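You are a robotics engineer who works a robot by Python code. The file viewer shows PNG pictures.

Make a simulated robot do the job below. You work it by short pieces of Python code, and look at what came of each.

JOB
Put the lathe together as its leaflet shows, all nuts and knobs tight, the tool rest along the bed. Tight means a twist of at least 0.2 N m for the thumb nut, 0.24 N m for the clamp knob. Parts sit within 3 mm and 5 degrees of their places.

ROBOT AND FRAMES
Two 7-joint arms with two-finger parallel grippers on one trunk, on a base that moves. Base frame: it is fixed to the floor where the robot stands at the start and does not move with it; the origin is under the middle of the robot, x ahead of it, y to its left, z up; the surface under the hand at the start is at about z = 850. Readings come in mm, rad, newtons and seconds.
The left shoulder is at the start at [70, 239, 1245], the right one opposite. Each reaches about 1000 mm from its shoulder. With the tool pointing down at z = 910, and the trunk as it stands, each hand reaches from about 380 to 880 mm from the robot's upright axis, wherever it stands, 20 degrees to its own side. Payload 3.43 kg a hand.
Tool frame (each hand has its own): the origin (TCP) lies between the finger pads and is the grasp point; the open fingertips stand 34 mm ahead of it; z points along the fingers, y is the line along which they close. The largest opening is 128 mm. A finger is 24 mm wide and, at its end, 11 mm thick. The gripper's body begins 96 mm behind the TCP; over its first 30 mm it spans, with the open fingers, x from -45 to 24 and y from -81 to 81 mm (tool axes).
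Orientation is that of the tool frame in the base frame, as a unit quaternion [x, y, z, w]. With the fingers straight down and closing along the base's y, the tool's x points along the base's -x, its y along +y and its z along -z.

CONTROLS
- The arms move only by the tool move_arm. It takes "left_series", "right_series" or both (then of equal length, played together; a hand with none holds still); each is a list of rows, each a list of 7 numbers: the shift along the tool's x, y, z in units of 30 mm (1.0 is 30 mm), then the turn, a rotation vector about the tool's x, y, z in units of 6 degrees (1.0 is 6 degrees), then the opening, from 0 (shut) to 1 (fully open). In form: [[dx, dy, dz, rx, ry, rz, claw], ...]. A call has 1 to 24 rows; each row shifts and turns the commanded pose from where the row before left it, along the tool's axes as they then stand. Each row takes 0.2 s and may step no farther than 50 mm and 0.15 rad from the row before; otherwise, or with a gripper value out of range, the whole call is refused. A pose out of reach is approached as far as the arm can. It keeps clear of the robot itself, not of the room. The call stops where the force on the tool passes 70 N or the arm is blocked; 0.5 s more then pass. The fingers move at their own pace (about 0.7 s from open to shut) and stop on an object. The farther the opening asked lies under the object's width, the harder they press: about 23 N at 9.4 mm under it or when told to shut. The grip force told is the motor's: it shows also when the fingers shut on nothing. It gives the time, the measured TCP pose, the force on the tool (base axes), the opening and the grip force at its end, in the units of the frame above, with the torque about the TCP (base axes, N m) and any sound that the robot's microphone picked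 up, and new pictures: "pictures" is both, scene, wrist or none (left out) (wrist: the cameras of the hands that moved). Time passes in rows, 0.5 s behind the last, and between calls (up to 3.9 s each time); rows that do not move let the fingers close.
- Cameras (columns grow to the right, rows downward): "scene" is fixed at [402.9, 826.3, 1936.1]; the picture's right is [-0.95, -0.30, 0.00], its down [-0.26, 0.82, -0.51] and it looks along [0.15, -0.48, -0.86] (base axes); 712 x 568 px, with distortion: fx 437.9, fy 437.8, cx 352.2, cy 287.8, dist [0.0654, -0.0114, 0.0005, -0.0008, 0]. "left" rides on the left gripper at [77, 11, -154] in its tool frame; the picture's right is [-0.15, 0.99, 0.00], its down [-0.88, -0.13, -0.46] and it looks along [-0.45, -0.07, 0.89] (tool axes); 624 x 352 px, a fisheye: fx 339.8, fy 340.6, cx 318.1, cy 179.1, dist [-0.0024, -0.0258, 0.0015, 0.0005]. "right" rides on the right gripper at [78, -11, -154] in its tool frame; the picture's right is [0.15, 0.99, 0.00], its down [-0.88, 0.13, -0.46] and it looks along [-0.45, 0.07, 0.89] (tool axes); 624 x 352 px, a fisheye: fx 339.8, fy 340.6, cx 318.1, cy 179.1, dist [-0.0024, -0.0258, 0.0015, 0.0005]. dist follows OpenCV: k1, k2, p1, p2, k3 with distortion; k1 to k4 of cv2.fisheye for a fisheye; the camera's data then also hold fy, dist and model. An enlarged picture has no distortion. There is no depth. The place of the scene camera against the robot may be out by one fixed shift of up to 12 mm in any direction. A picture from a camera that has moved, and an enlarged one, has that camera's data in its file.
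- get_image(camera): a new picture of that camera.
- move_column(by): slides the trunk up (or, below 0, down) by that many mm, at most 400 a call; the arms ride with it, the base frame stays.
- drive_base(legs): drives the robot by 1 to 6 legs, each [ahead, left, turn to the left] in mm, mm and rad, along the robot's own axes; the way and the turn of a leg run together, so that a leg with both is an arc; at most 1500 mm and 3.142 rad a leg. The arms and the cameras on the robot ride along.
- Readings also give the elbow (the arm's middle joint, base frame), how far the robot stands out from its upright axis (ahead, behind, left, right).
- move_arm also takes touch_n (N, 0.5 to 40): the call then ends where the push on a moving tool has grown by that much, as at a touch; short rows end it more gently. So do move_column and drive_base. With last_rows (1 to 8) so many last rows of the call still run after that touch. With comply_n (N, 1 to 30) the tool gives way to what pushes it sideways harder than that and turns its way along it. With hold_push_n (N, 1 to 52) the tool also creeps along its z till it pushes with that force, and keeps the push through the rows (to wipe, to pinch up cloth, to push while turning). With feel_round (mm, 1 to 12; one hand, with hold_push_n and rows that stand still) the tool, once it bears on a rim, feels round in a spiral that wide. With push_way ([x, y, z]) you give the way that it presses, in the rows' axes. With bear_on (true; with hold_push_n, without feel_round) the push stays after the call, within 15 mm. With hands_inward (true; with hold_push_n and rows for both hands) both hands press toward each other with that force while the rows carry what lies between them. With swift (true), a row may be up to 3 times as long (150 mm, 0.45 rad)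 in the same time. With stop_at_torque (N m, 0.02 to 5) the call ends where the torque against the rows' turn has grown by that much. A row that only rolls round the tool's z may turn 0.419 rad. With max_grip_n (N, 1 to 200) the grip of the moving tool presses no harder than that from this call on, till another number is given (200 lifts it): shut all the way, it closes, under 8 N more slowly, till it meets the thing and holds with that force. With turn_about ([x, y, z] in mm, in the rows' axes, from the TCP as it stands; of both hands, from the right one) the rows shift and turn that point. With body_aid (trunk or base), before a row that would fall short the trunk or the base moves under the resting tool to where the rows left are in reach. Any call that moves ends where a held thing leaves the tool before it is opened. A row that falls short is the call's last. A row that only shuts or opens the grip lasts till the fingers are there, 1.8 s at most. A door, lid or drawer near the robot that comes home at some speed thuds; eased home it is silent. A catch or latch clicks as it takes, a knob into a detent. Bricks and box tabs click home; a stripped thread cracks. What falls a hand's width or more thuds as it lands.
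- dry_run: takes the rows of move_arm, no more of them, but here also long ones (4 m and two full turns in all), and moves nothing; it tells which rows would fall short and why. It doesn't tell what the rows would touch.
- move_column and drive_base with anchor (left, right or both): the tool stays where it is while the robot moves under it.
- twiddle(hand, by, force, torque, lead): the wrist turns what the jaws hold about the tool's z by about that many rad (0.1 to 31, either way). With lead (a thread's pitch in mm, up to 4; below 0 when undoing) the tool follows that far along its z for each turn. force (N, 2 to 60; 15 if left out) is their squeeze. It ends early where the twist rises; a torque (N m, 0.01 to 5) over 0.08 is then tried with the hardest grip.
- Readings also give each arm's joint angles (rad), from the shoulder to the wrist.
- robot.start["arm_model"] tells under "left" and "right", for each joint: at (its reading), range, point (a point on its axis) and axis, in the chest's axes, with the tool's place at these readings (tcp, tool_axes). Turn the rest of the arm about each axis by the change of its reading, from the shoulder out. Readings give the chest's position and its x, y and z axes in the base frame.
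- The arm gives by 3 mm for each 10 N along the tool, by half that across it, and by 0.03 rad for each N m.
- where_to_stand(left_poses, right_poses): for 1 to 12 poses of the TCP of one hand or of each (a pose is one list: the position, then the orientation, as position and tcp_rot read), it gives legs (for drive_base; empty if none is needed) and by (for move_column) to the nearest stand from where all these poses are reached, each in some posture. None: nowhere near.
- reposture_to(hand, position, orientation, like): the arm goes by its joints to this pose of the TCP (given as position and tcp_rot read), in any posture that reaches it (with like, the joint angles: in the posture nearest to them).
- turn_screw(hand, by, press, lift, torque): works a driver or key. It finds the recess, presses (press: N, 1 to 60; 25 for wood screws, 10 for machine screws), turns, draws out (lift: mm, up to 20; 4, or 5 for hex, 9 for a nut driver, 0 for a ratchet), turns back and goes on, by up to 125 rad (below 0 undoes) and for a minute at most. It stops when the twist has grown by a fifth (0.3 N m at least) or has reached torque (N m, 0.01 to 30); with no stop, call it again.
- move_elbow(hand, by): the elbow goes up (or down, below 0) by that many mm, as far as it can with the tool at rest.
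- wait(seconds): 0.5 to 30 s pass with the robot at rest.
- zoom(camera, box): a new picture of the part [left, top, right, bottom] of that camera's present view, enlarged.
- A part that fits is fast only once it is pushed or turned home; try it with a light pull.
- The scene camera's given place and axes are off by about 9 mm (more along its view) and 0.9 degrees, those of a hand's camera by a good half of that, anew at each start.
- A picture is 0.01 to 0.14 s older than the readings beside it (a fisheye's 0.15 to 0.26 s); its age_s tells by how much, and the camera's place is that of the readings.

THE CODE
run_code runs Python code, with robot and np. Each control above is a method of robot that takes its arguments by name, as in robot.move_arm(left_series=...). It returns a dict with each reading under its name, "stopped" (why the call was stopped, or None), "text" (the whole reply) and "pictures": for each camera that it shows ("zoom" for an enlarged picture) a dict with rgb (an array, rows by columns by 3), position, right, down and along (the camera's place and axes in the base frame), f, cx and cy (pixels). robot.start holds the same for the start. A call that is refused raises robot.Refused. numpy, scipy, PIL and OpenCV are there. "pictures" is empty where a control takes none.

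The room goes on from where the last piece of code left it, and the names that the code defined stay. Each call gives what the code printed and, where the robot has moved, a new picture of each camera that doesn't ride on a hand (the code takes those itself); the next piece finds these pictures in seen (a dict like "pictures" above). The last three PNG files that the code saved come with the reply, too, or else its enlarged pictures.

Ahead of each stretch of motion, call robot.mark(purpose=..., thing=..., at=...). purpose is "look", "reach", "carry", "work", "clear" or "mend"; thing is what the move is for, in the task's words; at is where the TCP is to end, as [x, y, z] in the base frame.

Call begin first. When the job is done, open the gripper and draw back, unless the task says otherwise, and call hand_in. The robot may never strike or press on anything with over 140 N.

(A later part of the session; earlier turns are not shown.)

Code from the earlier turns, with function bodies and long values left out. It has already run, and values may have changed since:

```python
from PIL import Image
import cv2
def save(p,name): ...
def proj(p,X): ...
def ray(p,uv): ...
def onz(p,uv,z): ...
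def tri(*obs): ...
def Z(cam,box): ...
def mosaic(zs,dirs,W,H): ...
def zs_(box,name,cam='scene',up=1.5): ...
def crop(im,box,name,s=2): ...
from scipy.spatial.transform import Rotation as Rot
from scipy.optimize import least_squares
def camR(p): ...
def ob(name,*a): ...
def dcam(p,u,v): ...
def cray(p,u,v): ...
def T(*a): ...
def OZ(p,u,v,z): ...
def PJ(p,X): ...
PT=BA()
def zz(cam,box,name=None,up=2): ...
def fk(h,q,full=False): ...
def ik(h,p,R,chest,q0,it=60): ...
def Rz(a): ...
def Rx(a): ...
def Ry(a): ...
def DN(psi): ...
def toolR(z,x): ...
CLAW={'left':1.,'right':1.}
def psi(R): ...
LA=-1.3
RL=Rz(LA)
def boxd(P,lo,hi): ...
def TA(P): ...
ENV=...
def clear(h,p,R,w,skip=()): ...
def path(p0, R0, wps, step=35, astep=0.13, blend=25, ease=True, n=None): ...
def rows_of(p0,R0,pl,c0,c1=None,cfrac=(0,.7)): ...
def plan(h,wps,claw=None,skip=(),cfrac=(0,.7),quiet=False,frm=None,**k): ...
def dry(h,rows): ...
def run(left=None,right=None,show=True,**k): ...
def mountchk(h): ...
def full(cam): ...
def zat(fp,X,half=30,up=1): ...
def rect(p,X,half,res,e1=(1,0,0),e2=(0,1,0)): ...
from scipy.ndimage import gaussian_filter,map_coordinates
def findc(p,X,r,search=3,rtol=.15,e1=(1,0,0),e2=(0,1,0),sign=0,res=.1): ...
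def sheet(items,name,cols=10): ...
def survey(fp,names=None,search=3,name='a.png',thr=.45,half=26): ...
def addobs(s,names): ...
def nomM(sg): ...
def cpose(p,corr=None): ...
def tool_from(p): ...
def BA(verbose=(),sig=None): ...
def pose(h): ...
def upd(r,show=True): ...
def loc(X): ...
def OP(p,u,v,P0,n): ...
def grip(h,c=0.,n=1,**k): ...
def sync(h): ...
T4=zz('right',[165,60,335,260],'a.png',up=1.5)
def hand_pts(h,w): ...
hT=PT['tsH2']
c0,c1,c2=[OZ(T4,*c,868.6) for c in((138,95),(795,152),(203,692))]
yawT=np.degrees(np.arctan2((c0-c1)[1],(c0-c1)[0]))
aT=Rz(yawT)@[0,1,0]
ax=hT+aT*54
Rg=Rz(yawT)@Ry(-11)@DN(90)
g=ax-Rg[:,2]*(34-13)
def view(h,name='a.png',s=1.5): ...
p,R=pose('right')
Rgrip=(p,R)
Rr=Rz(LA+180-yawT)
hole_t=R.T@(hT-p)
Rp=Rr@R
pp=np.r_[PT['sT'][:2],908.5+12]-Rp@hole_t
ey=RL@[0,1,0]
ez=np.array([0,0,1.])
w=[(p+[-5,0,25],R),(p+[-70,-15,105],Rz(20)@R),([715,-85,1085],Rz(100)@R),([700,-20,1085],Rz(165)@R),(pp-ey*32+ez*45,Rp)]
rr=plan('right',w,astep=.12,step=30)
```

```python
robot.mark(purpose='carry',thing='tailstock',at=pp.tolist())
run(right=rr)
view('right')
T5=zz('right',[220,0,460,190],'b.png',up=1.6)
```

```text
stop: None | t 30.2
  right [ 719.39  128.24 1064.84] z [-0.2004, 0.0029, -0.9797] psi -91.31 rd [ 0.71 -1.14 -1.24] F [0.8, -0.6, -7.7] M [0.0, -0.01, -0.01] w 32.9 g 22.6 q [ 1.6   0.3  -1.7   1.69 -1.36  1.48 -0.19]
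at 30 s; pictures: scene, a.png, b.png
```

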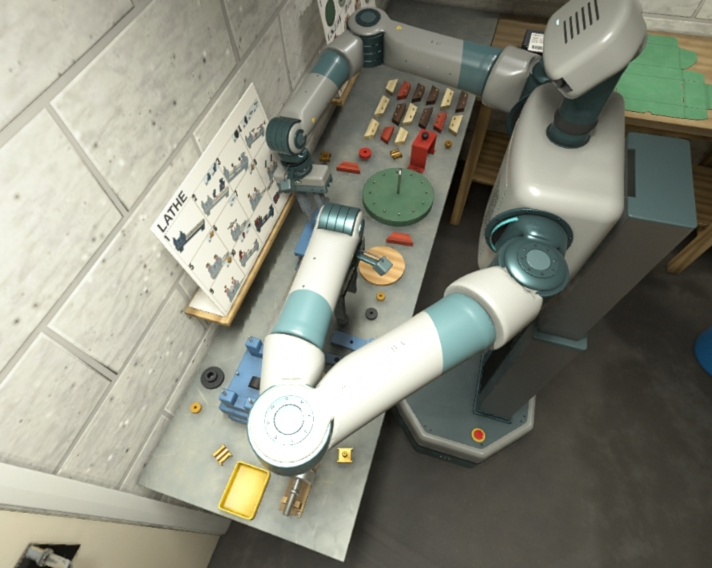

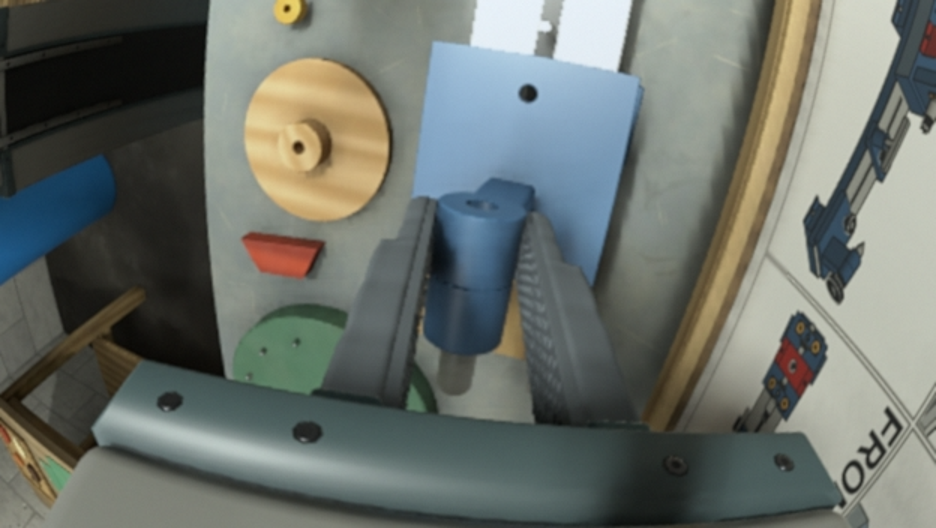

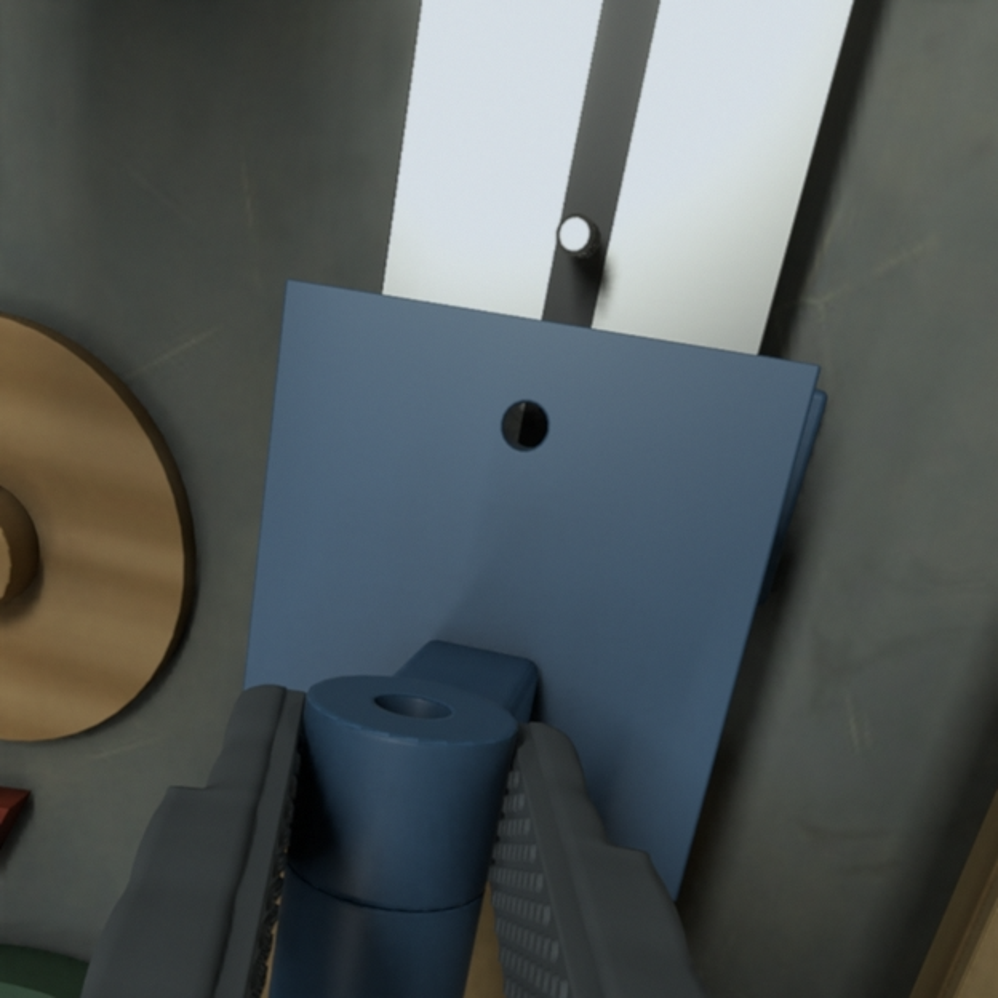

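```python
def seg(a,b,n=None,trim=.06):
    a,b=np.array(a,float),np.array(b,float);n=n or max(4,int(np.linalg.norm(b-a)/2.5));t=np.linspace(trim,1-trim,n)[:,None]
    return a+(b-a)*t,np.tile((b-a)/np.linalg.norm(b-a),(n,1))
def circ(c,r,e1=(1,0,0),e2=(0,1,0),a0=0,a1=360,n=None):
    n=n or max(10,int(r*np.radians(a1-a0)/1.5));t=np.radians(np.linspace(a0,a1,n,endpoint=False))[:,None];e1,e2=np.array(e1,float),np.array(e2,float)
    return np.array(c)+r*(np.cos(t)*e1+np.sin(t)*e2),-np.sin(t)*e1+np.cos(t)*e2
def efit(views,R0,t0,sig=(5,5,5,3,3,3),search=(10,6,3,2),name=None,thr=.02,par0=(),psig=()):
    # views: list of (pic, edges or fn(par)->edges); pose prior in part axes (mm, deg)
    x=np.zeros(6+len(par0));x[6:]=par0;G_=[]
    for p,_ in views:G_.append(np.stack([gaussian_filter(np.log(p['rgb'][...,c].astype(float)+20),1.) for c in range(3)],-1))
    def PP(p,X):return (PJ(p,X)+.5)/p['up']-.5
    def W(x,e):
        if callable(e):e=e(x[6:])
        R=R0@Rot.from_rotvec(np.radians(x[3:6])).as_matrix();t=t0+R0@x[:3]
        return np.vstack([a for a,b in e])@R.T+t,np.vstack([b for a,b in e])@R.T,R,t
    for sr_ in search:
        M=[]
        for (p,e),g in zip(views,G_):
            X,Tn,_,_=W(x,e);uv=PP(p,X);tg=PP(p,X+Tn*.1)-uv;tg/=np.linalg.norm(tg,axis=1)[:,None];nm=np.c_[-tg[:,1],tg[:,0]]
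            s=np.arange(-sr_-1,sr_+1.01,.25);pr=0
            for o in(-2,0,2):
                q=uv[:,None]+nm[:,None]*s[None,:,None]+tg[:,None]*o
                pr=pr+np.stack([map_coordinates(g[...,c],[q[...,1],q[...,0]],order=1,mode='nearest') for c in range(3)],-1)/3
            gr=np.linalg.norm(pr[:,8:]-pr[:,:-8],axis=2)/2/1.732;s=s[4:-4];k=(gr*np.exp(-(s/sr_)**2/1.5)).argmax(1);st_=gr[np.arange(len(k)),k]
            ok=(st_>thr)&(uv.min(1)>3)&(uv[:,0]<g.shape[1]-3)&(uv[:,1]<g.shape[0]-3)&(k>0)&(k<len(s)-1)
            M.append((uv+nm*s[k][:,None],nm,ok))
        def res(x):
            r=[((PP(p,W(x,e)[0])-m[0])*m[1]).sum(1)[m[2]]/.7 for (p,e),m in zip(views,M)]
            return np.concatenate(r+[x[:6]/np.array(sig)*2,(x[6:]-np.array(par0))/np.array(psig)*2 if len(par0) else []])
        def rho(z):
            n=len(z)-len(x);o=np.array([np.log1p(z),1/(1+z),-1/(1+z)**2]);o[0,n:]=z[n:];o[1,n:]=1;o[2,n:]=0;return o
        sol=least_squares(res,x,loss=rho if sr_<5 else 'soft_l1');x=sol.x
    _,_,R,t=W(x,views[0][1]);r=res(x)[:-len(x)]*.7
    print('fit d',x[:6],'par',x[6:],'n',len(r),'/',sum(len(m[2]) for m in M),'med %.2f'%np.median(np.abs(r)),'in1 %.2f'%(np.abs(r)<1).mean())
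    if name:
        ims=[]
        for (p,e),m in zip(views,M):
            im=p['rgb'].copy();im=(255*(im/255.)**.75).astype(np.uint8)
            for (u,v),ok in zip(PP(p,W(x,e)[0]),m[2]):cv2.circle(im,(int(u*16),int(v*16)),16,(0,255,0) if ok else (255,0,0),-1,cv2.LINE_AA,4)
            ims.append(im)
        hh=max(i.shape[0] for i in ims);Image.fromarray(np.hstack([np.pad(i,((0,hh-i.shape[0]),(0,0),(0,0))) for i in ims])).save(name)
    return R,t,x[6:]
def pnp(p,pts,R0,t0,sig=(5,5,5,3,3,3)):
    X=np.array([a for a,b in pts],float);U=np.array([b for a,b in pts],float)
    def f(x):return np.r_[(PJ(p,X@(R0@Rot.from_rotvec(np.radians(x[3:])).as_matrix()).T+t0+R0@x[:3])-U).ravel(),x/np.array(sig)]
    s=least_squares(f,np.zeros(6));print('pnp',s.x,np.abs(s.fun[:-6]).max());return R0@Rot.from_rotvec(np.radians(s.x[3:])).as_matrix(),t0+R0@s.x[:3]
def ang(R):return np.degrees(Rot.from_matrix(R).as_rotvec())
s=survey(sync('right'),['sT','nut2','gp1','gp2'],search=4,name='b.png');addobs(s,[n for n in s if s[n][3]>.8]);BA(['sT','nut2'])
p,R=pose('right');R0_=R@Rgrip[1].T@Rz(yawT);t0_=p+R@hole_t
R0_,t0_=pnp(T5,[((53.7,-19.9,0),(288,280)),((-53.7,-19.9,0),(821,366)),((0,0,0),(525,425)),((0,40.3,77.5),(412,706))],R0_,t0_)
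tsE=[seg((53.7,-19.9,0),(-53.7,-19.9,0)),seg((53.7,-19.9,0),(53.7,60,0)),seg((-53.7,-10,0),(-53.7,90,0)),circ((0,0,0),4.8,n=24),circ((0,40.3,77.5),6.4,(1,0,0),(0,0,1),n=24),circ((0,40.3,77.5),17,(1,0,0),(0,0,1),200,340)]
Rt,tt,_=efit([(T5,tsE)],R0_,t0_,search=(5,3,2),name='a.png');print(tt,ang(Rz(LA+180).T@Rt))
Rb,tb,_=efit([(T5,[seg((-45,-8,0),(-45,60,0)),seg((45,-8,0),(45,60,0)),seg((6,8,0),(6,60,0)),seg((-6,8,0),(-6,60,0)),circ((0,0,29),3.1,n=20)])],RL,np.r_[PT['sT'][:2],908.5],sig=(3,3,3,.1,.1,1),search=(5,3,2));print(tb,ang(Rb))
```

```text
sT [-0.6 -1.9] r 3.1 s 0.82 | nut2 [-0.6 -2. ] r 3.3 s 0.97 | gp1 [-1.8 -2.1] r 1.1 s 0.72 | gp2 [-1.5 -1.8] r 1.1 s 0.68 | 
scene [ 6.69 -5.06 -0.22] [ 0.51 -0.66  1.34] sd [1.97 1.71 2.37] [0.08 0.09 0.07]
left [1.01 2.9  5.25] [ 0.18 -0.1   0.23] sd [0.51 0.7  1.53] [0.1  0.07 0.07]
right [-0.83 -1.89 -3.44] [-0.11  0.2  -0.16] sd [0.46 0.67 1.47] [0.08 0.07 0.07]
cost 41.7 f [-0.43  0.76 -0.07] m [-0.04  0.03  0.04 -0.17 -0.02 -0.03] fing [0.5 0.8 0.3 0.2 0.6 0.9 0.3 0.2]
  ('left', 3) [0.19 0.11 0.56] [-0. -0. -0.] rms 0.37
  ('right', 0) [ 0.24 -0.1  -0.06] [-0.02 -0.01 -0.07] rms 0.69
  ('right', 3) [-0.26 -0.06 -0.84] [-0.    0.    0.07] rms 0.44
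  ('right', 4) [-0.32 -0.37  0.87] [-0.01  0.02  0.01] rms 0.32
  ('right', 6) [0.16 0.03 0.04] [ 0. -0. -0.] rms 0.05
  ('right', 10) [ 0.15  1.19 -0.05] [ 0.02 -0.01 -0.01] rms 0.12
big [('sB', ('right', 0), np.float64(2.8))]
  sT [719.86 216.02 938.07]  nut2 [519.42 215.54 870.14]
pnp [-1.26  4.55 -4.87  3.79  2.63  0.81] 1.214667670523795
fit d [ 0.15 -0.06  0.33 -0.04  0.    0.12] par [] n 179 / 188 med 0.23 in1 0.99
[718.25 180.   960.71] [3.72 2.5  0.94]
fit d [ 0.03  0.02 -0.78 -0.   -0.01 -0.15] par [] n 92 / 114 med 0.03 in1 1.00
[719.88 216.04 907.72] [-0.   -0.01 -1.45]
at 30 s; pictures: b.png, a.png
```

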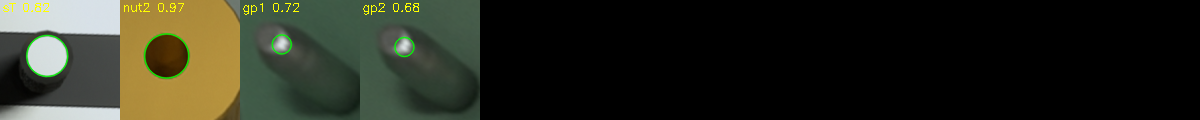

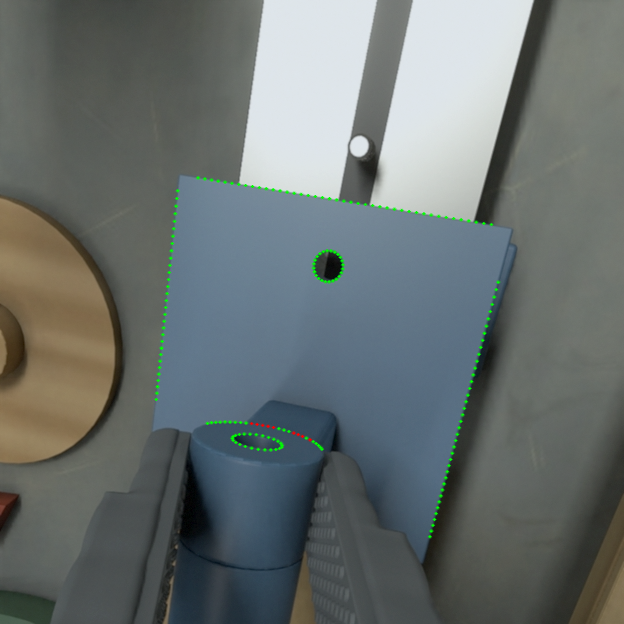

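```python
Lc=sync('left');zl=zat(Lc,tt+Rt@[0,40,20],75)
tsE2=[seg((53.7,-19.9,0),(-53.7,-19.9,0)),seg((53.7,-19.9,0),(53.7,94,0)),seg((53.7,-19.9,-18),(53.7,94,-18)),circ((0,0,0),4.8,n=24),circ((0,40.3,77.5),6.4,(1,0,0),(0,0,1),n=24),circ((0,40.3,77.5),17,(1,0,0),(0,0,1))]
R_,t_,_=efit([(T5,tsE),(zl,tsE2)],Rt,tt,search=(6,3,2),name='a.png');print(t_,ang(Rz(LA+180).T@R_))
```

```text
fit d [ 0.17  0.   -0.73 -0.18 -0.07  0.05] par [] n 289 / 439 med 0.27 in1 0.94
[718.11 179.95 959.97] [3.54 2.42 1.  ]
at 30 s; pictures: a.png
```

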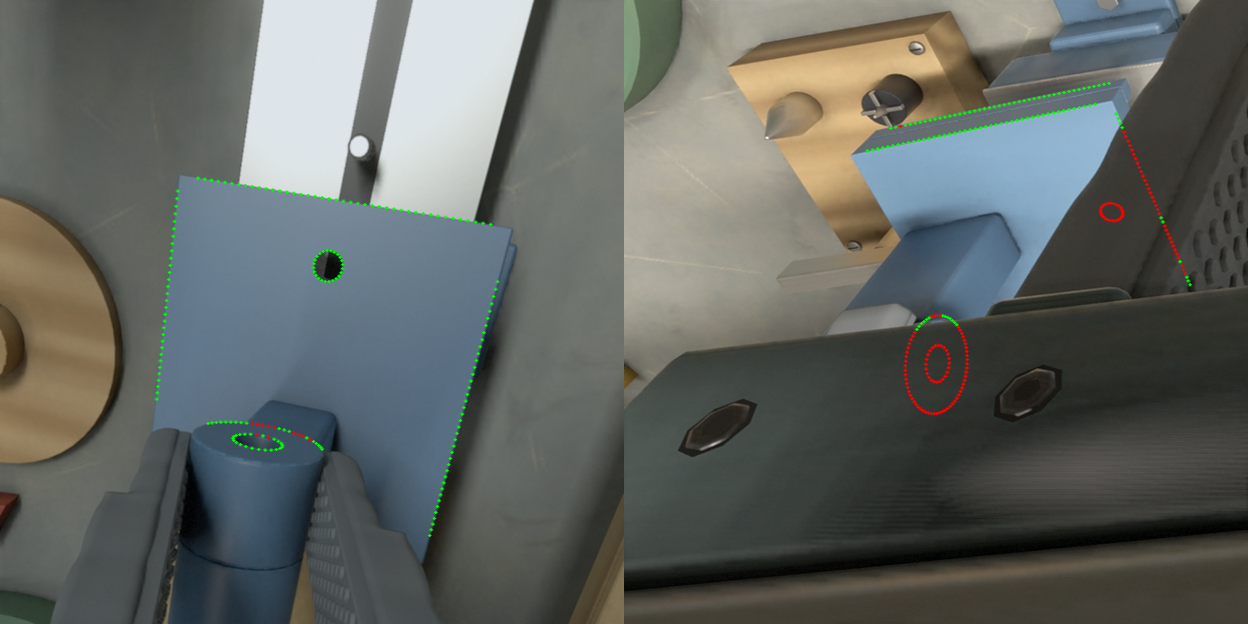

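```python
LA=-1.35;RL=Rz(LA);ey=RL@[0,1,0];ex=RL@[1,0,0]
def tool_for(h,Rpart,tpart,Rgoal,tgoal):
    p,R=pose(h);D_=Rgoal@Rpart.T;return np.array(tgoal)+D_@(p-tpart),D_@R
def carried(h,Rpart,tpart,old):
    p,R=pose(h);D_=R@old[1].T;return D_@Rpart,p+D_@(tpart-old[0])
Rt,tt=R_,t_;old=pose('right')
pg,Rg=tool_for('right',Rt,tt,Rz(LA+180),[719.88,216.04,953.5]);print(pg,Rg[:,2])
rr=plan('right',[(pg+ez*4-ey*6,Rg),(pg,None)],step=12,blend=3)
run(right=rr)
Rt,tt=carried('right',Rt,tt,old)
T6=zz('right',[220,0,460,190],None,up=1.6)
Rt,tt,_=efit([(T6,tsE)],Rt,tt,search=(8,4,2),name='a.png');print(tt,ang(Rz(LA+180).T@Rt))
Rb,tb,_=efit([(T6,[seg((-45,35,0),(-45,90,0)),seg((45,35,0),(45,90,0)),seg((6,35,0),(6,90,0)),seg((-6,35,0),(-6,90,0))])],RL,np.r_[719.88,216.04,907.7],sig=(3,.1,3,.1,.1,1),search=(5,3,2));print(tb,ang(Rb))
z=zat(sync('right'),tt,16);save(z,'b.png');print(PJ(z,[719.88,216.04,937.5]),PJ(z,tt),PJ(z,tt-ez*12))
```

```text
[ 724.62  159.08 1054.78] [-0.24  0.07 -0.97]
right 5 rows; clear: [('leaf', 13, 4, [0, 0, -236]), ('shelf', 41, 4, [13, 34, -18])]
stop: None | t 31.6
  right [ 724.19  157.5  1053.94] z [-0.2411, 0.0599, -0.9687] psi -91.28 rd [ 0.01  0.4  -1.14] F [0.8, 0.4, -6.7] M [0.02, 0.02, 0.12] w 32.5 g 21.9 q [ 1.56  0.26 -1.68  1.61 -1.34  1.46 -0.22]
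fit d [-0.53  0.02  0.6   0.21  0.4  -0.08] par [] n 176 / 188 med 0.23 in1 0.98
[719.47 213.66 952.85] [0.63 0.33 0.31]
fit d [-1.21 -0.   -1.6  -0.   -0.    0.11] par [] n 76 / 88 med 0.06 in1 1.00
[718.68 216.07 906.1 ] [-0.   -0.   -1.24]
[[340.15 292.28]] [[314.31 319.94]] [[328.93 315.41]]
at 32 s; pictures: scene, a.png, b.png
```

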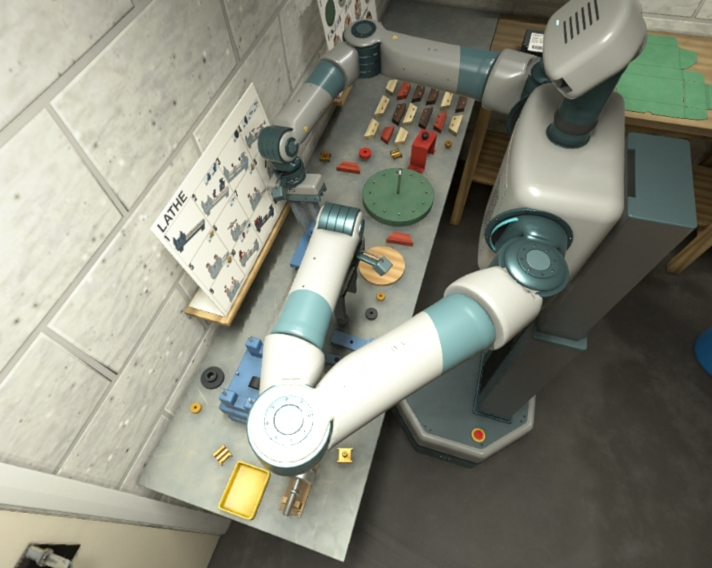

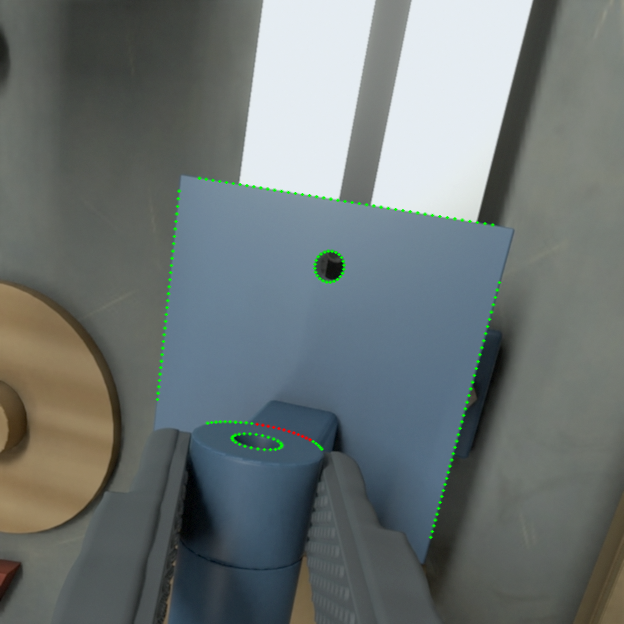

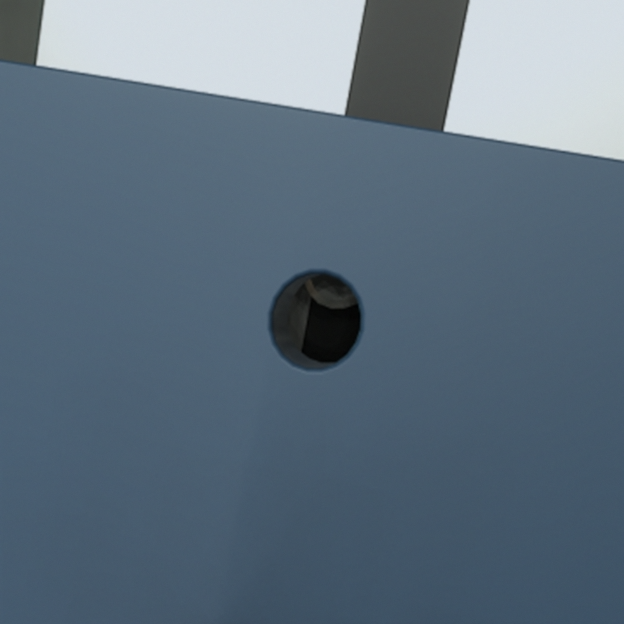

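```python
z=zat(sync('right'),tt,8);im=(255*np.clip(z['rgb']/120.,0,1)**.6).astype(np.uint8)
X,rr_,sc,vis=findc(z,[718.9,217.5,937],3.9,2.5,rtol=.03);print(X,rr_,sc)
for c,r,col in (([719.88,216.04,937],4,(255,0,0)),(X,4,(0,255,0))):
    for u,v in PJ(z,circ(c,r,n=40)[0]):cv2.circle(im,(int(u),int(v)),1,col,-1)
Image.fromarray(im).save('a.png')
s=survey(sync('right'),['nut2','knob1','gp1','gp2','gp0'],search=4,name='b.png')
print(np.round(np.array(rr),3), old[0])
```

```text
[719.2 218.  937. ] 3.783 0.22169878106167504
nut2 [-0.1  1.8] r 3.3 s 0.96 | gp1 [ 1. -4.] r 1.2 s 0.24 | gp2 [-1.6  1. ] r 1.4 s 0.24 | gp0 [-3.8 -2.9] r 1.1 s 0.24 | 
[[0.14 0.03 0.03 0.07 0.11 0.01 0.  ]
 [0.29 0.07 0.06 0.15 0.23 0.02 0.  ]
 [0.29 0.07 0.07 0.15 0.22 0.02 0.  ]
 [0.18 0.03 0.1  0.03 0.05 0.   0.  ]
 [0.07 0.01 0.05 0.   0.   0.   0.  ]] [ 719.64  129.53 1064.75]
at 32 s; pictures: a.png, b.png
```

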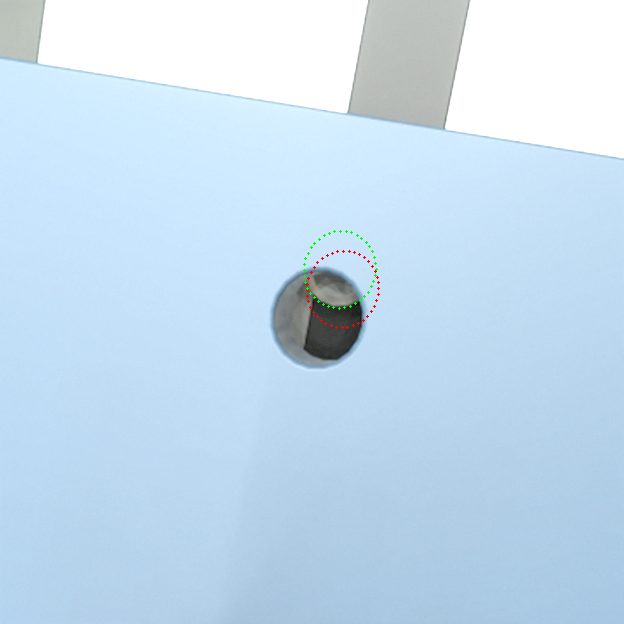

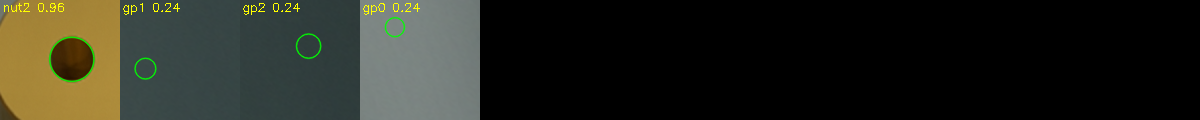

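```python
def rel(h,d,rot=None,about=None,n=None,claw=None,step=12,**k):
    p,R=pose(h);D_=np.eye(3) if rot is None else Rot.from_rotvec(np.radians(rot)).as_matrix();a=p if about is None else np.array(about)
    pl=path(p,R,[(a+D_@(p-a)+np.array(d,float),D_@R)],step=step,n=n);return rows_of(p,R,pl,CLAW[h],claw)
old=pose('right')
run(right=rel('right',[-.4,4.3,-2],rot=Rz(LA+180)@[-.5,-.2,-.2],about=tt-ez*12,n=2))
Rt,tt=carried('right',Rt,tt,old)
z=zat(sync('right'),tt,8);im=(255*np.clip(z['rgb']/120.,0,1)**.6).astype(np.uint8)
Xh=findc(z,tt,4.8,2.5,rtol=.05,sign=1)[0]
X,rr_,sc,vis=findc(z,[719,217,936.5],3.9,3,rtol=.03);print(X,rr_,sc,Xh,ang(Rz(LA+180).T@Rt))
for c,r,col in ((np.r_[Xh[:2],936.5],4,(255,0,0)),(X,4,(0,255,0))):
    for u,v in PJ(z,circ(c,r,n=40)[0]):cv2.circle(im,(int(u),int(v)),1,col,-1)
Image.fromarray(im[200:420,200:420]).resize((660,660),Image.BICUBIC).save('a.png')
```

```text
stop: None | t 32.5
  right [ 723.44  161.08 1052.46] z [-0.2404, 0.0714, -0.9681] psi -91.55 rd [ 0.76  0.62 -0.96] F [-0.7, -2.7, -6.9] M [-0.16, -0.05, 0.02] w 32.5 g 22.6 q [ 1.57  0.26 -1.69  1.61 -1.33  1.44 -0.22]
[718.3 217.1 936.5] 3.783 0.36081892253903447 [719.25 218.09 951.94] [ 0.05  0.33 -0.11]
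at 33 s; pictures: scene, a.png
```

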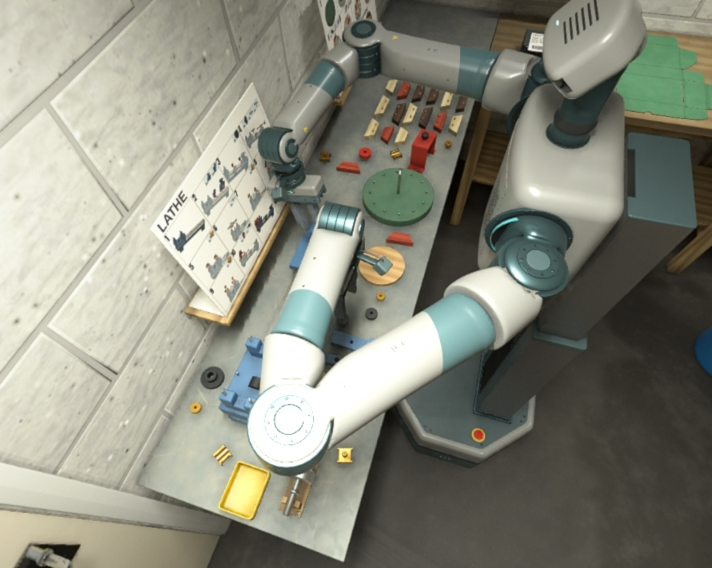

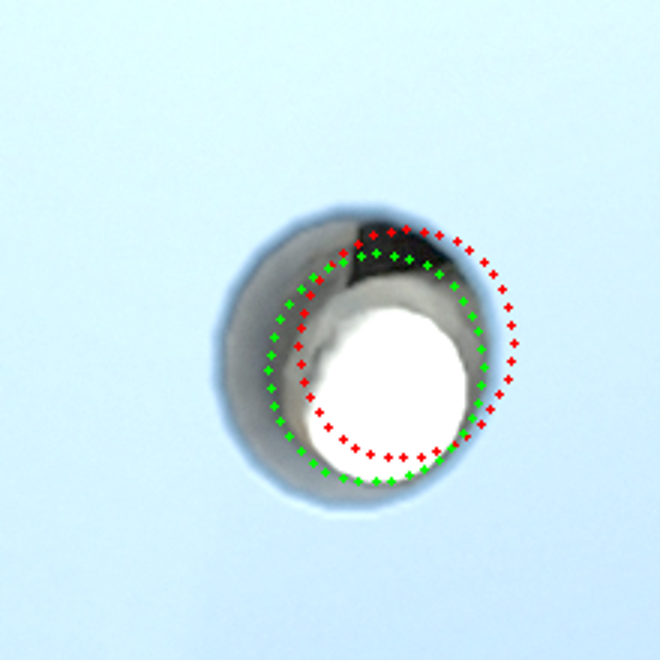

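```python
def moves(h,steps,claw=None):
    # steps: list of world shifts, one row each
    p,R=pose(h);return [[*map(float,R.T@np.array(d,float)/30),0,0,0,CLAW[h] if claw is None else claw] for d in steps]
old=pose('right')
r=run(right=moves('right',[[-.5,-1.3,0]]+[[0,0,-3]]*2+[[0,0,-4.5]]*6+[[0,0,-2]]*2),touch_n=7)
Rt,tt=carried('right',Rt,tt,old);print(tt)
T7=zz('right',[220,0,460,190],None,up=1.6)
Rt,tt,_=efit([(T7,tsE)],Rt,tt,search=(8,4,2),name='a.png');print(tt,ang(Rz(LA+180).T@Rt))
Rb,tb,_=efit([(T7,[seg((-45,35,0),(-45,90,0)),seg((45,35,0),(45,90,0)),seg((6,35,0),(6,90,0)),seg((-6,35,0),(-6,90,0))])],RL,np.r_[719.88,216.04,907.7],sig=(3,.1,3,.1,.1,1),search=(5,3,2));print(tb,ang(Rb))
```

```text
stop: stopped in row 11 (right hand): the force on the tool changed by as much as was asked; the commanded pose now lies on the row's line, as far along as the tool got | t 35.2
  right [ 723.88  160.14 1021.91] z [-0.2414, 0.0735, -0.9676] psi -91.44 rd [1.42 0.26 0.39] F [0.8, -0.4, -5.1] M [-0.04, 0.02, -0.06] w 32.5 g 22.2 q [ 1.52  0.26 -1.71  1.6  -1.37  1.41 -0.23]
[719.43 217.6  921.54]
fit d [-0.16  0.15 -0.02  0.14  0.12  0.  ] par [] n 171 / 188 med 0.07 in1 0.99
[719.59 217.44 921.53] [ 0.04  0.39 -0.04]
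fit d [-0.81 -0.   -0.7  -0.   -0.01  0.1 ] par [] n 70 / 88 med 0.05 in1 1.00
[719.07 216.06 907.  ] [-0.   -0.01 -1.25]
at 35 s; pictures: scene, a.png
```

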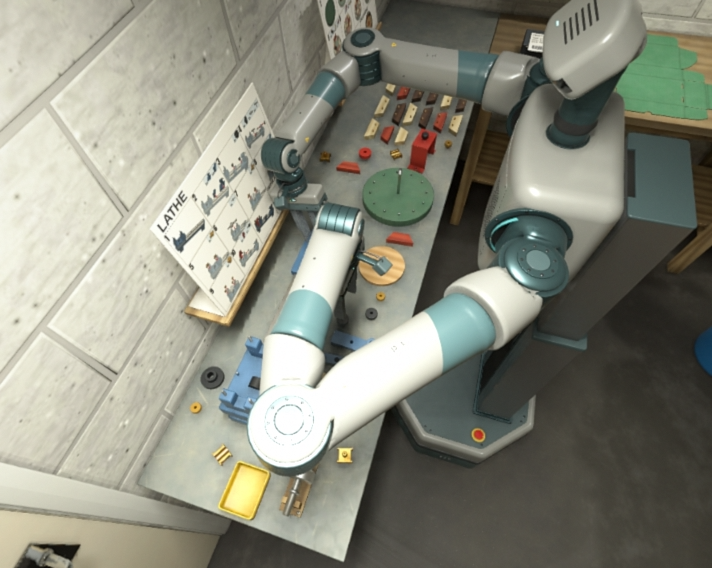

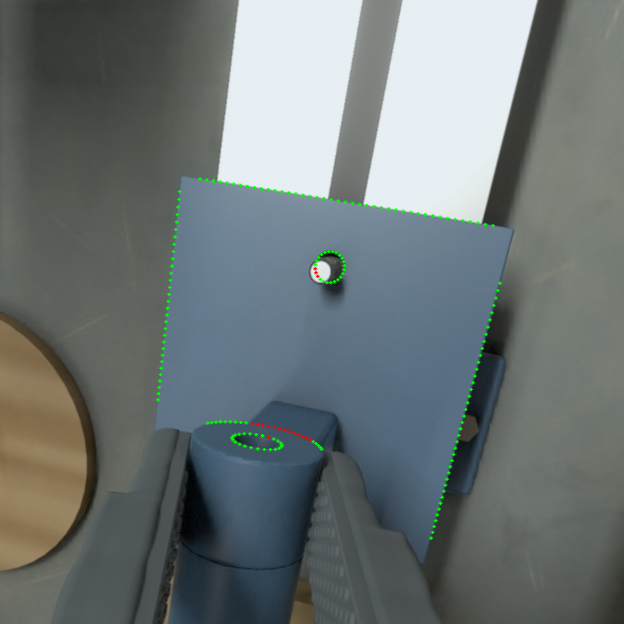

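```python
for uv in ((730,390),(712,503),(678,503),(625,790),(596,936),(790,385),(783,936)):print(T4 and (Rgrip and 0) or '',(lambda pr:pr[1].T@(OP(T4,*uv,pr[0]+pr[1]@[12,0,0],pr[1][:,0])-pr[0]))(tool_from(T4)),end='')
print()
robot.mark(purpose='work',thing='tailstock',at=(pose('right')[0]-ez*3).tolist())
r=run(right=moves('right',[[0,0,-2]]*2+[[0,0,0]]*2))
Rt,tt,_=efit([(zz('right',[220,0,460,190],None,up=1.6),tsE)],Rt,tt,search=(6,4,2));print(tt,ang(Rz(LA+180).T@Rt))
```

```text
[ 12.   -10.76  27.41] [ 12.   -11.39  -9.47] [ 12.   -15.18 -10.7 ] [ 12.   -15.54 -64.59] [ 12.   -15.79 -81.29] [12.   -2.49 32.78] [ 12.    -2.89 -79.13]
stop: None | t 36.1
  right [ 723.78  160.03 1021.88] z [-0.2409, 0.0741, -0.9677] psi -91.49 rd [1.42 0.27 0.52] F [0.8, 1.6, 2.2] M [-0.17, 0.01, -0.04] w 32.5 g 22.3 q [ 1.52  0.26 -1.71  1.6  -1.37  1.41 -0.23]
   left_mean force: [0.13, -0.02, 0.04] / right_mean force: [1.03, 1.01, 3.16]
fit d [ 0.06  0.1  -0.12  0.01  0.01 -0.06] par [] n 173 / 188 med 0.09 in1 0.97
[719.53 217.34 921.41] [ 0.05  0.4  -0.09]
at 36 s; pictures: scene, 173_zoom.png
```

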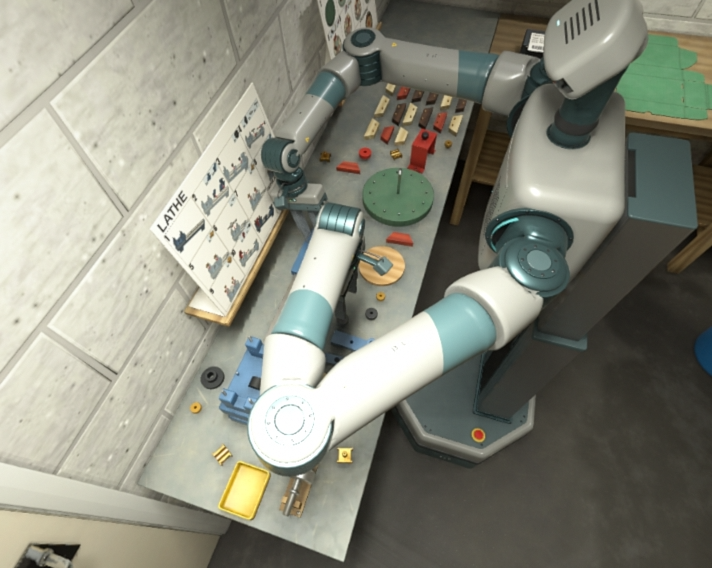

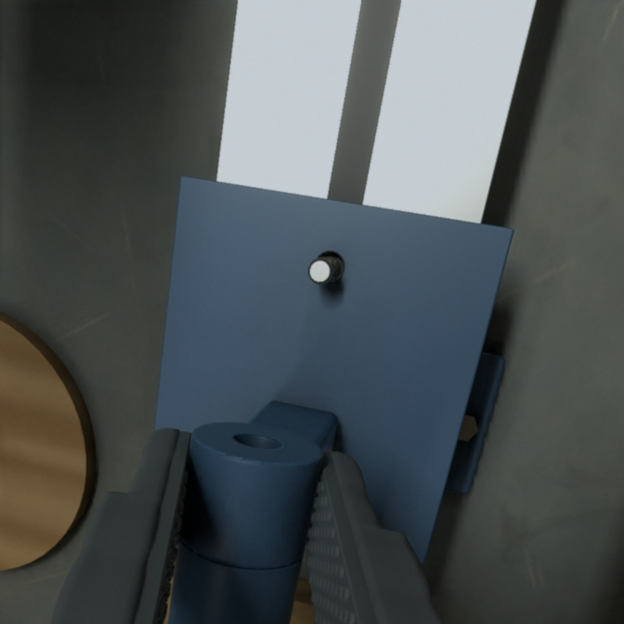

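```python
def hand_pts(h,w):
    P=[];sg=1 if h=='left' else -1
    def bx(x,y,z,n=(2,2,2)):
        g=np.meshgrid(np.linspace(*x,n[0]),np.linspace(*y,n[1]),np.linspace(*z,n[2]));P.append(np.c_[g[0].ravel(),g[1].ravel(),g[2].ravel(),np.zeros(g[0].size)])
    for s in(1,-1):
        bx((-12,12),(s*w/2,s*(w/2+11.5)),(-8,34),(3,2,6));bx((-13,13),(s*w/2,s*(w/2+16)),(-110,-10),(3,2,10))
    bx((-24,24),(-67,67),(-150,-96),(4,13,6));bx((-45,-24),(-23,23),(-145,-101),(2,4,5));bx((60,105),(sg*11-22,sg*11+22),(-190,-142),(5,5,5))
    P.append(np.array([[0,0,-170,34],[0,0,-195,38],[0,0,-236,64]],float))
    return np.vstack(P)
p,R=pose('right');park=[675,-115,1110]
robot.mark(purpose='clear',thing='tailstock',at=park)
grip('right',.43,show=False)
ENV['barrel']=([698,136,981],[732,192,1016]);ENV['tshaft']=([707,111,990],[723,136,1007]);ENV['tcol']=([703,145,920],[727,186,985]);ENV['tplate']=([661,138,902],[769,252,921])
rr=plan('right',[(p+[5,0,42],Ry(-4)@R),([700,90,1100],DN(-75)),(park,DN(-10))],claw=.35,cfrac=(.4,.9),blend=12)
yawB=-4.0;bH=PT['bjH'].copy();bH[2]=868.5;gB=bH+Rz(yawB)@[-15,0,0];gB[2]=892.5
rl=plan('left',[(gB+ez*62,DN(yawB))],claw=.37,n=len(rr))
dry('right',rr);dry('left',rl)
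run(rl,rr)
view('right');B1=zz('left',[210,0,440,200],'b.png',up=1.5)
```

```text
right 14 rows; clear: [('barrel', 9, 0, [-12, -28, 26]), ('leaf', 16, 0, [0, 0, -236]), ('tcol', 21, 0, [-12, 28, 34]), ('shelf', 28, 0, [13, 44, -32])]
left 14 rows; clear: []
dry right every row is in reach
dry left left hand would fall short: row 4 (row 4: joint 4 at its end (1 is at the shoulder); short by 14.0 mm and 0.0 rad; another posture of the arm reaches the last pose; with body_aid the robot looks for a place from which the rows are in reach)
stop: None | t 40.3
  left [ 561.4   379.13 1090.47] z [-0.0046, -0.0054, -1.0] psi -3.13 rd [ 0.1  -0.83 -0.47] F [0.8, 0.1, 0.1] M [0.0, -0.01, 0.01] w 53.1 g 0.1 q [ 1.62  0.97 -1.63  2.52 -1.57  1.53 -1.64]
  right [ 701.87   97.71 1092.65] z [-0.0183, 0.01, -0.9998] psi -76.70 rd [ 0.03  0.29 -0.25] F [0.6, 0.2, -0.3] M [-0.02, 0.04, 0.03] w 55.0 g 0.1 q [ 1.67  0.4  -1.7   1.94 -1.5   1.45 -0.28]
   left hand out of reach, approached as far as the arm can: row 4 (row 4: joint 4 at its end (1 is at the shoulder); short by 15.0 mm and 0.0 rad)
at 40 s; pictures: scene, a.png, b.png
```

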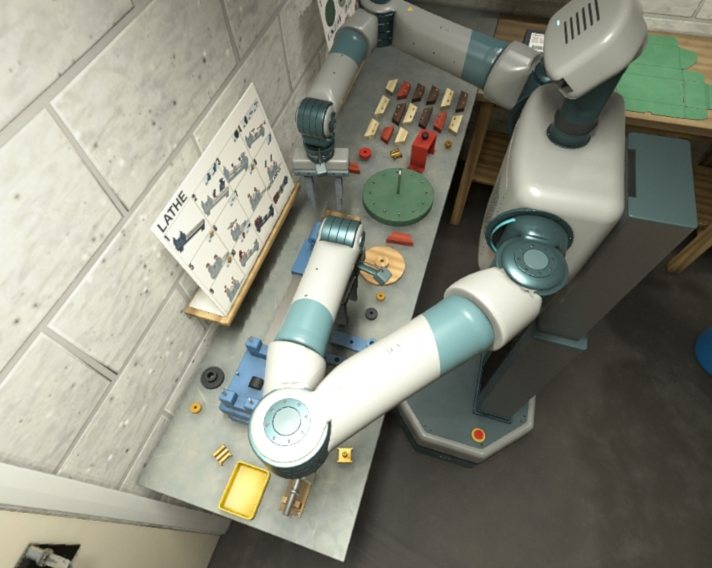

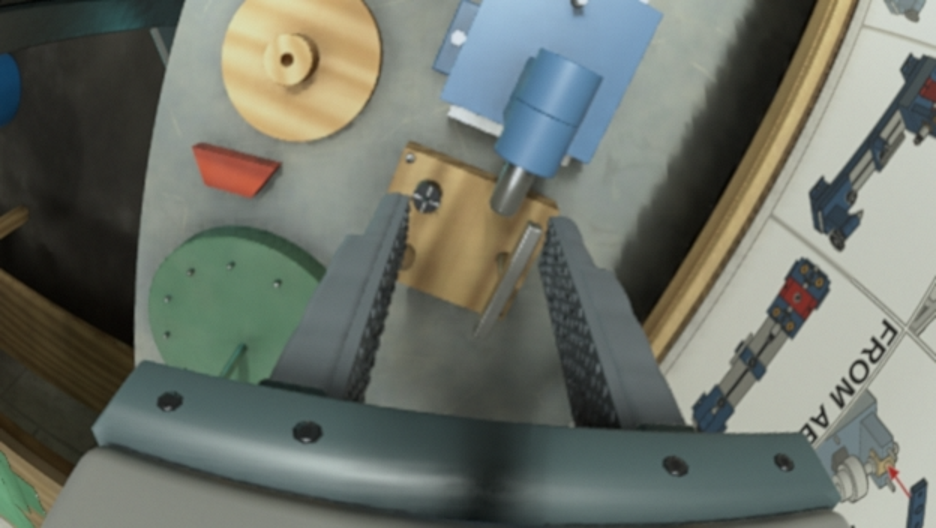

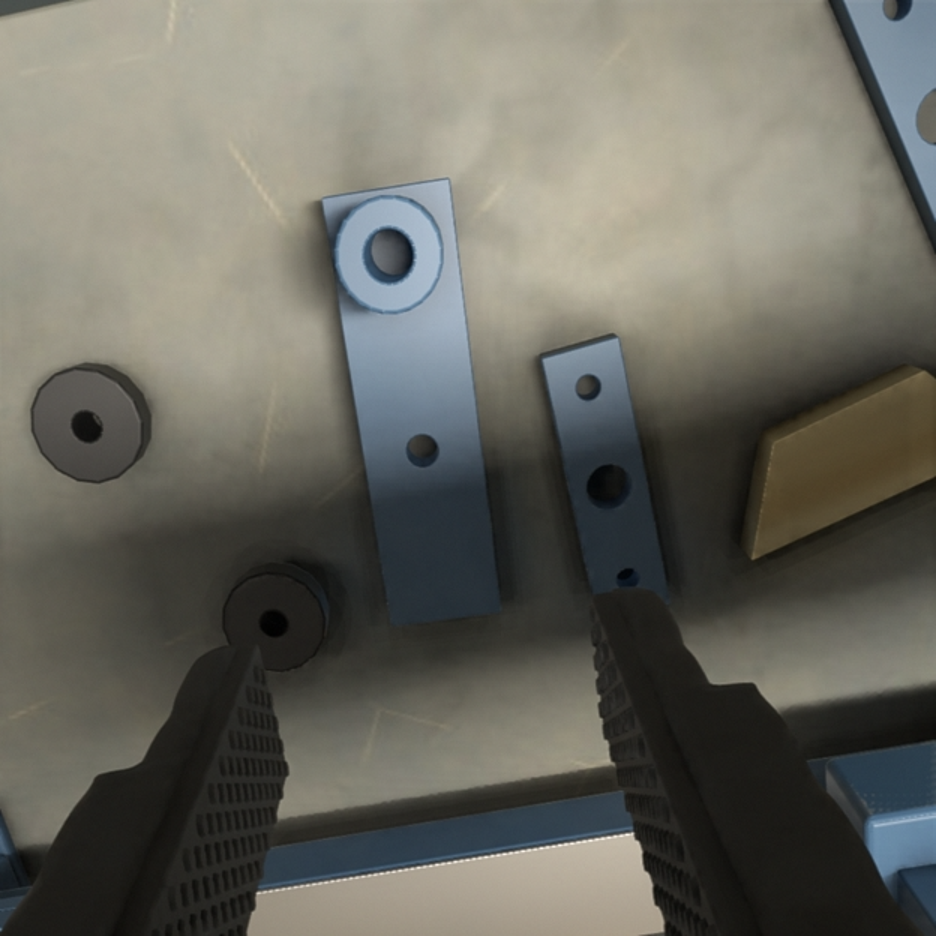

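```python
def dry(h,rows):
    if len(rows)>24:
        k=int(np.ceil(len(rows)/24));out=[]
        for i in range(0,len(rows),k):
            p=np.zeros(3);R=np.eye(3)
            for r in rows[i:i+k]:p=p+R@np.array(r[:3]);R=R@Rot.from_rotvec(np.radians(np.array(r[3:6])*6)).as_matrix()
            out.append([*map(float,p),*map(float,np.degrees(Rot.from_matrix(R).as_rotvec())/6),r[6]])
        rows=out
    r=robot.dry_run(**{h+'_series':rows});ok='every row is in reach' in r['text']
    if not ok:print('dry',h,r['text'][:500])
    return ok
def go(left=None,right=None,**k):
    for h,r in(('left',left),('right',right)):
        if r:assert dry(h,r),'not in reach'
    return run(left,right,**k)
s=survey(sync('left'),['knob1','knob2','nut2','bjH','bjS','c1b','c2a','c2b','sB','sNF'],name='a.png');addobs(s,[n for n in s if s[n][3]>.75])
s=survey(sync('right'),['sT','nut2','gp0','gp1','gp2','gp3'],name='b.png');addobs(s,[n for n in s if s[n][3]>.75]);BA(['bjH','bjS','knob1','knob2','sB','sT'])
bH=PT['bjH'].copy()
cs=[OZ(B1,*c,bH[2]) for c in((322,199),(450,179),(502,612),(391,623))];print(np.array([Rz(yawB).T@(c-bH) for c in cs]))
```

```text
knob1 [-0.8  0.6] r 4.8 s 0.89 | knob2 [-0.7  0.9] r 4.9 s 0.76 | nut2 [-0.8  0.6] r 3.3 s 0.97 | bjH [-0.5  0.8] r 5.0 s 0.88 | bjS [-0.7  0.8] r 6.3 s 0.73 | c1b [-0.6  0.9] r 3.9 s 0.88 | c2a [-0.6  1.1] r 3.8 s 0.90 | sB [0.  0.7] r 3.0 s 0.67 | sNF [-0.4 -0.9] r 2.0 s 0.24 | 
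gp0 [-0.8 -0.8] r 1.1 s 0.68 | gp1 [-0.7 -0.9] r 1.1 s 0.62 | gp2 [-1.2 -1.5] r 1.4 s 0.62 | gp3 [0. 3.] r 1.1 s 0.25 | 
scene [ 6.72 -5.13 -0.95] [ 0.49 -0.66  1.33] sd [1.94 1.67 2.33] [0.07 0.09 0.07]
left [0.98 2.92 5.4 ] [ 0.18 -0.09  0.22] sd [0.5  0.7  1.52] [0.1  0.07 0.07]
right [-0.91 -1.89 -3.45] [-0.11  0.21 -0.16] sd [0.46 0.68 1.46] [0.08 0.07 0.07]
cost 43.4 f [-0.43  0.74 -0.06] m [-0.01  0.04  0.02 -0.19  0.02 -0.01] fing [0.6 0.7 0.3 0.3 0.6 1.  0.4 0.2]
  ('left', 16) [ 0.37 -0.43 -0.25] [-0.01 -0.01  0.01] rms 0.38
  ('right', 0) [ 0.17 -0.17 -0.03] [-0.02 -0.01 -0.07] rms 0.69
  ('right', 3) [-0.27 -0.03 -0.84] [-0.    0.01  0.07] rms 0.44
  ('right', 4) [-0.32 -0.29  0.78] [-0.    0.02  0.01] rms 0.32
  ('right', 6) [0.15 0.03 0.04] [ 0. -0. -0.] rms 0.05
  ('right', 10) [ 0.18  1.36 -0.01] [ 0.02 -0.01 -0.01] rms 0.12
big [('sB', ('right', 0), np.float64(2.9))]
  bjH [557.04 374.38 871.77]  bjS [501.29 378.21 907.87]  knob1 [529.23 277.77 874.01]  knob2 [600.17 316.   873.72]  sB [723.2  356.47 938.91]  sT [719.82 216.23 937.91]
[[-71.35 -17.89   0.  ]
 [-71.39  17.96   0.  ]
 [ 53.82  18.27   0.  ]
 [ 52.67 -17.78   0.  ]]
at 40 s; pictures: a.png, b.png
```

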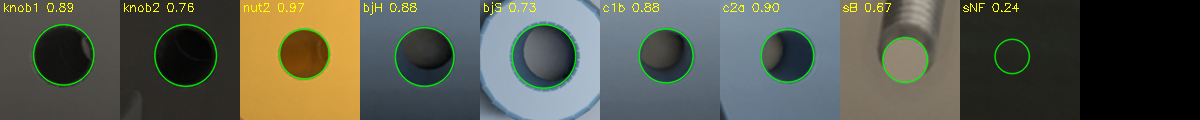

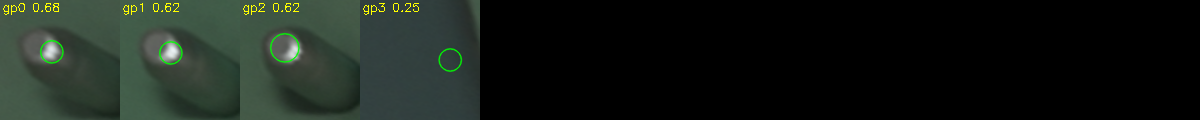

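```python
gB=bH+Rz(yawB)@[-15,0,0];gB[2]=bH[2]-9.5+34
rr=plan('right',[([695,40,1110],DN(-62)),(park,DN(-10))],claw=.35)
rl=plan('left',[([588,377,1050],DN(yawB)),([578,376,1000],None),(gB+ez*50,None),(gB+ez*22,None)],claw=.38,n=len(rr),blend=15)
robot.mark(purpose='reach',thing='tool rest base',at=gB.tolist())
go(rl,rr)
bjE=[circ((0,0,0),4.9,n=24),seg((-42,18,0),(20,18,0)),seg((-42,-18,0),(20,-18,0)),circ((-56,0,36),14.7),circ((-56,0,36),6.6,n=24)]
B2=zz('left',[210,0,440,230],None,up=1.5)
Rj,tj,_=efit([(B2,bjE)],Rz(yawB),bH,sig=(5,5,3,.3,.3,3),name='a.png');p,R=pose('left');print(tj,ang(Rj),R.T@(tj-p))
```

```text
right 11 rows; clear: [('barrel', 48, 0, [12, 34, 34]), ('tshaft', 56, 0, [12, 34, 34])]
left 11 rows; clear: [('table', 34, 10, [-12, 24, 34])]
stop: None | t 43.5
  left [541.17 374.62 917.77] z [-0.0034, 0.0054, -1.0] psi -4.00 rd [-0.07 -0.82  0.43] F [0.5, 0.2, -0.4] M [0.0, 0.0, 0.01] w 48.3 g 0.1 q [ 1.26  0.92 -1.85  2.44 -2.1   1.4  -1.61]
  right [ 675.19 -116.48 1109.1 ] z [0.0012, -0.0067, -1.0] psi -9.95 rd [ 1.01 -0.72 -0.2 ] F [0.0, 0.4, 0.4] M [0.02, 0.02, 0.02] w 44.8 g 0.0 q [ 1.72  0.92 -1.7   2.17 -1.51  1.52 -1.73]
fit d [ 0.45  1.83 -2.33  0.17 -0.31  0.44] par [] n 139 / 157 med 0.44 in1 0.79
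[557.61 376.17 869.44] [ 0.16 -0.31 -3.56] [-16.48   2.45  48.28]
at 44 s; pictures: scene, a.png
```

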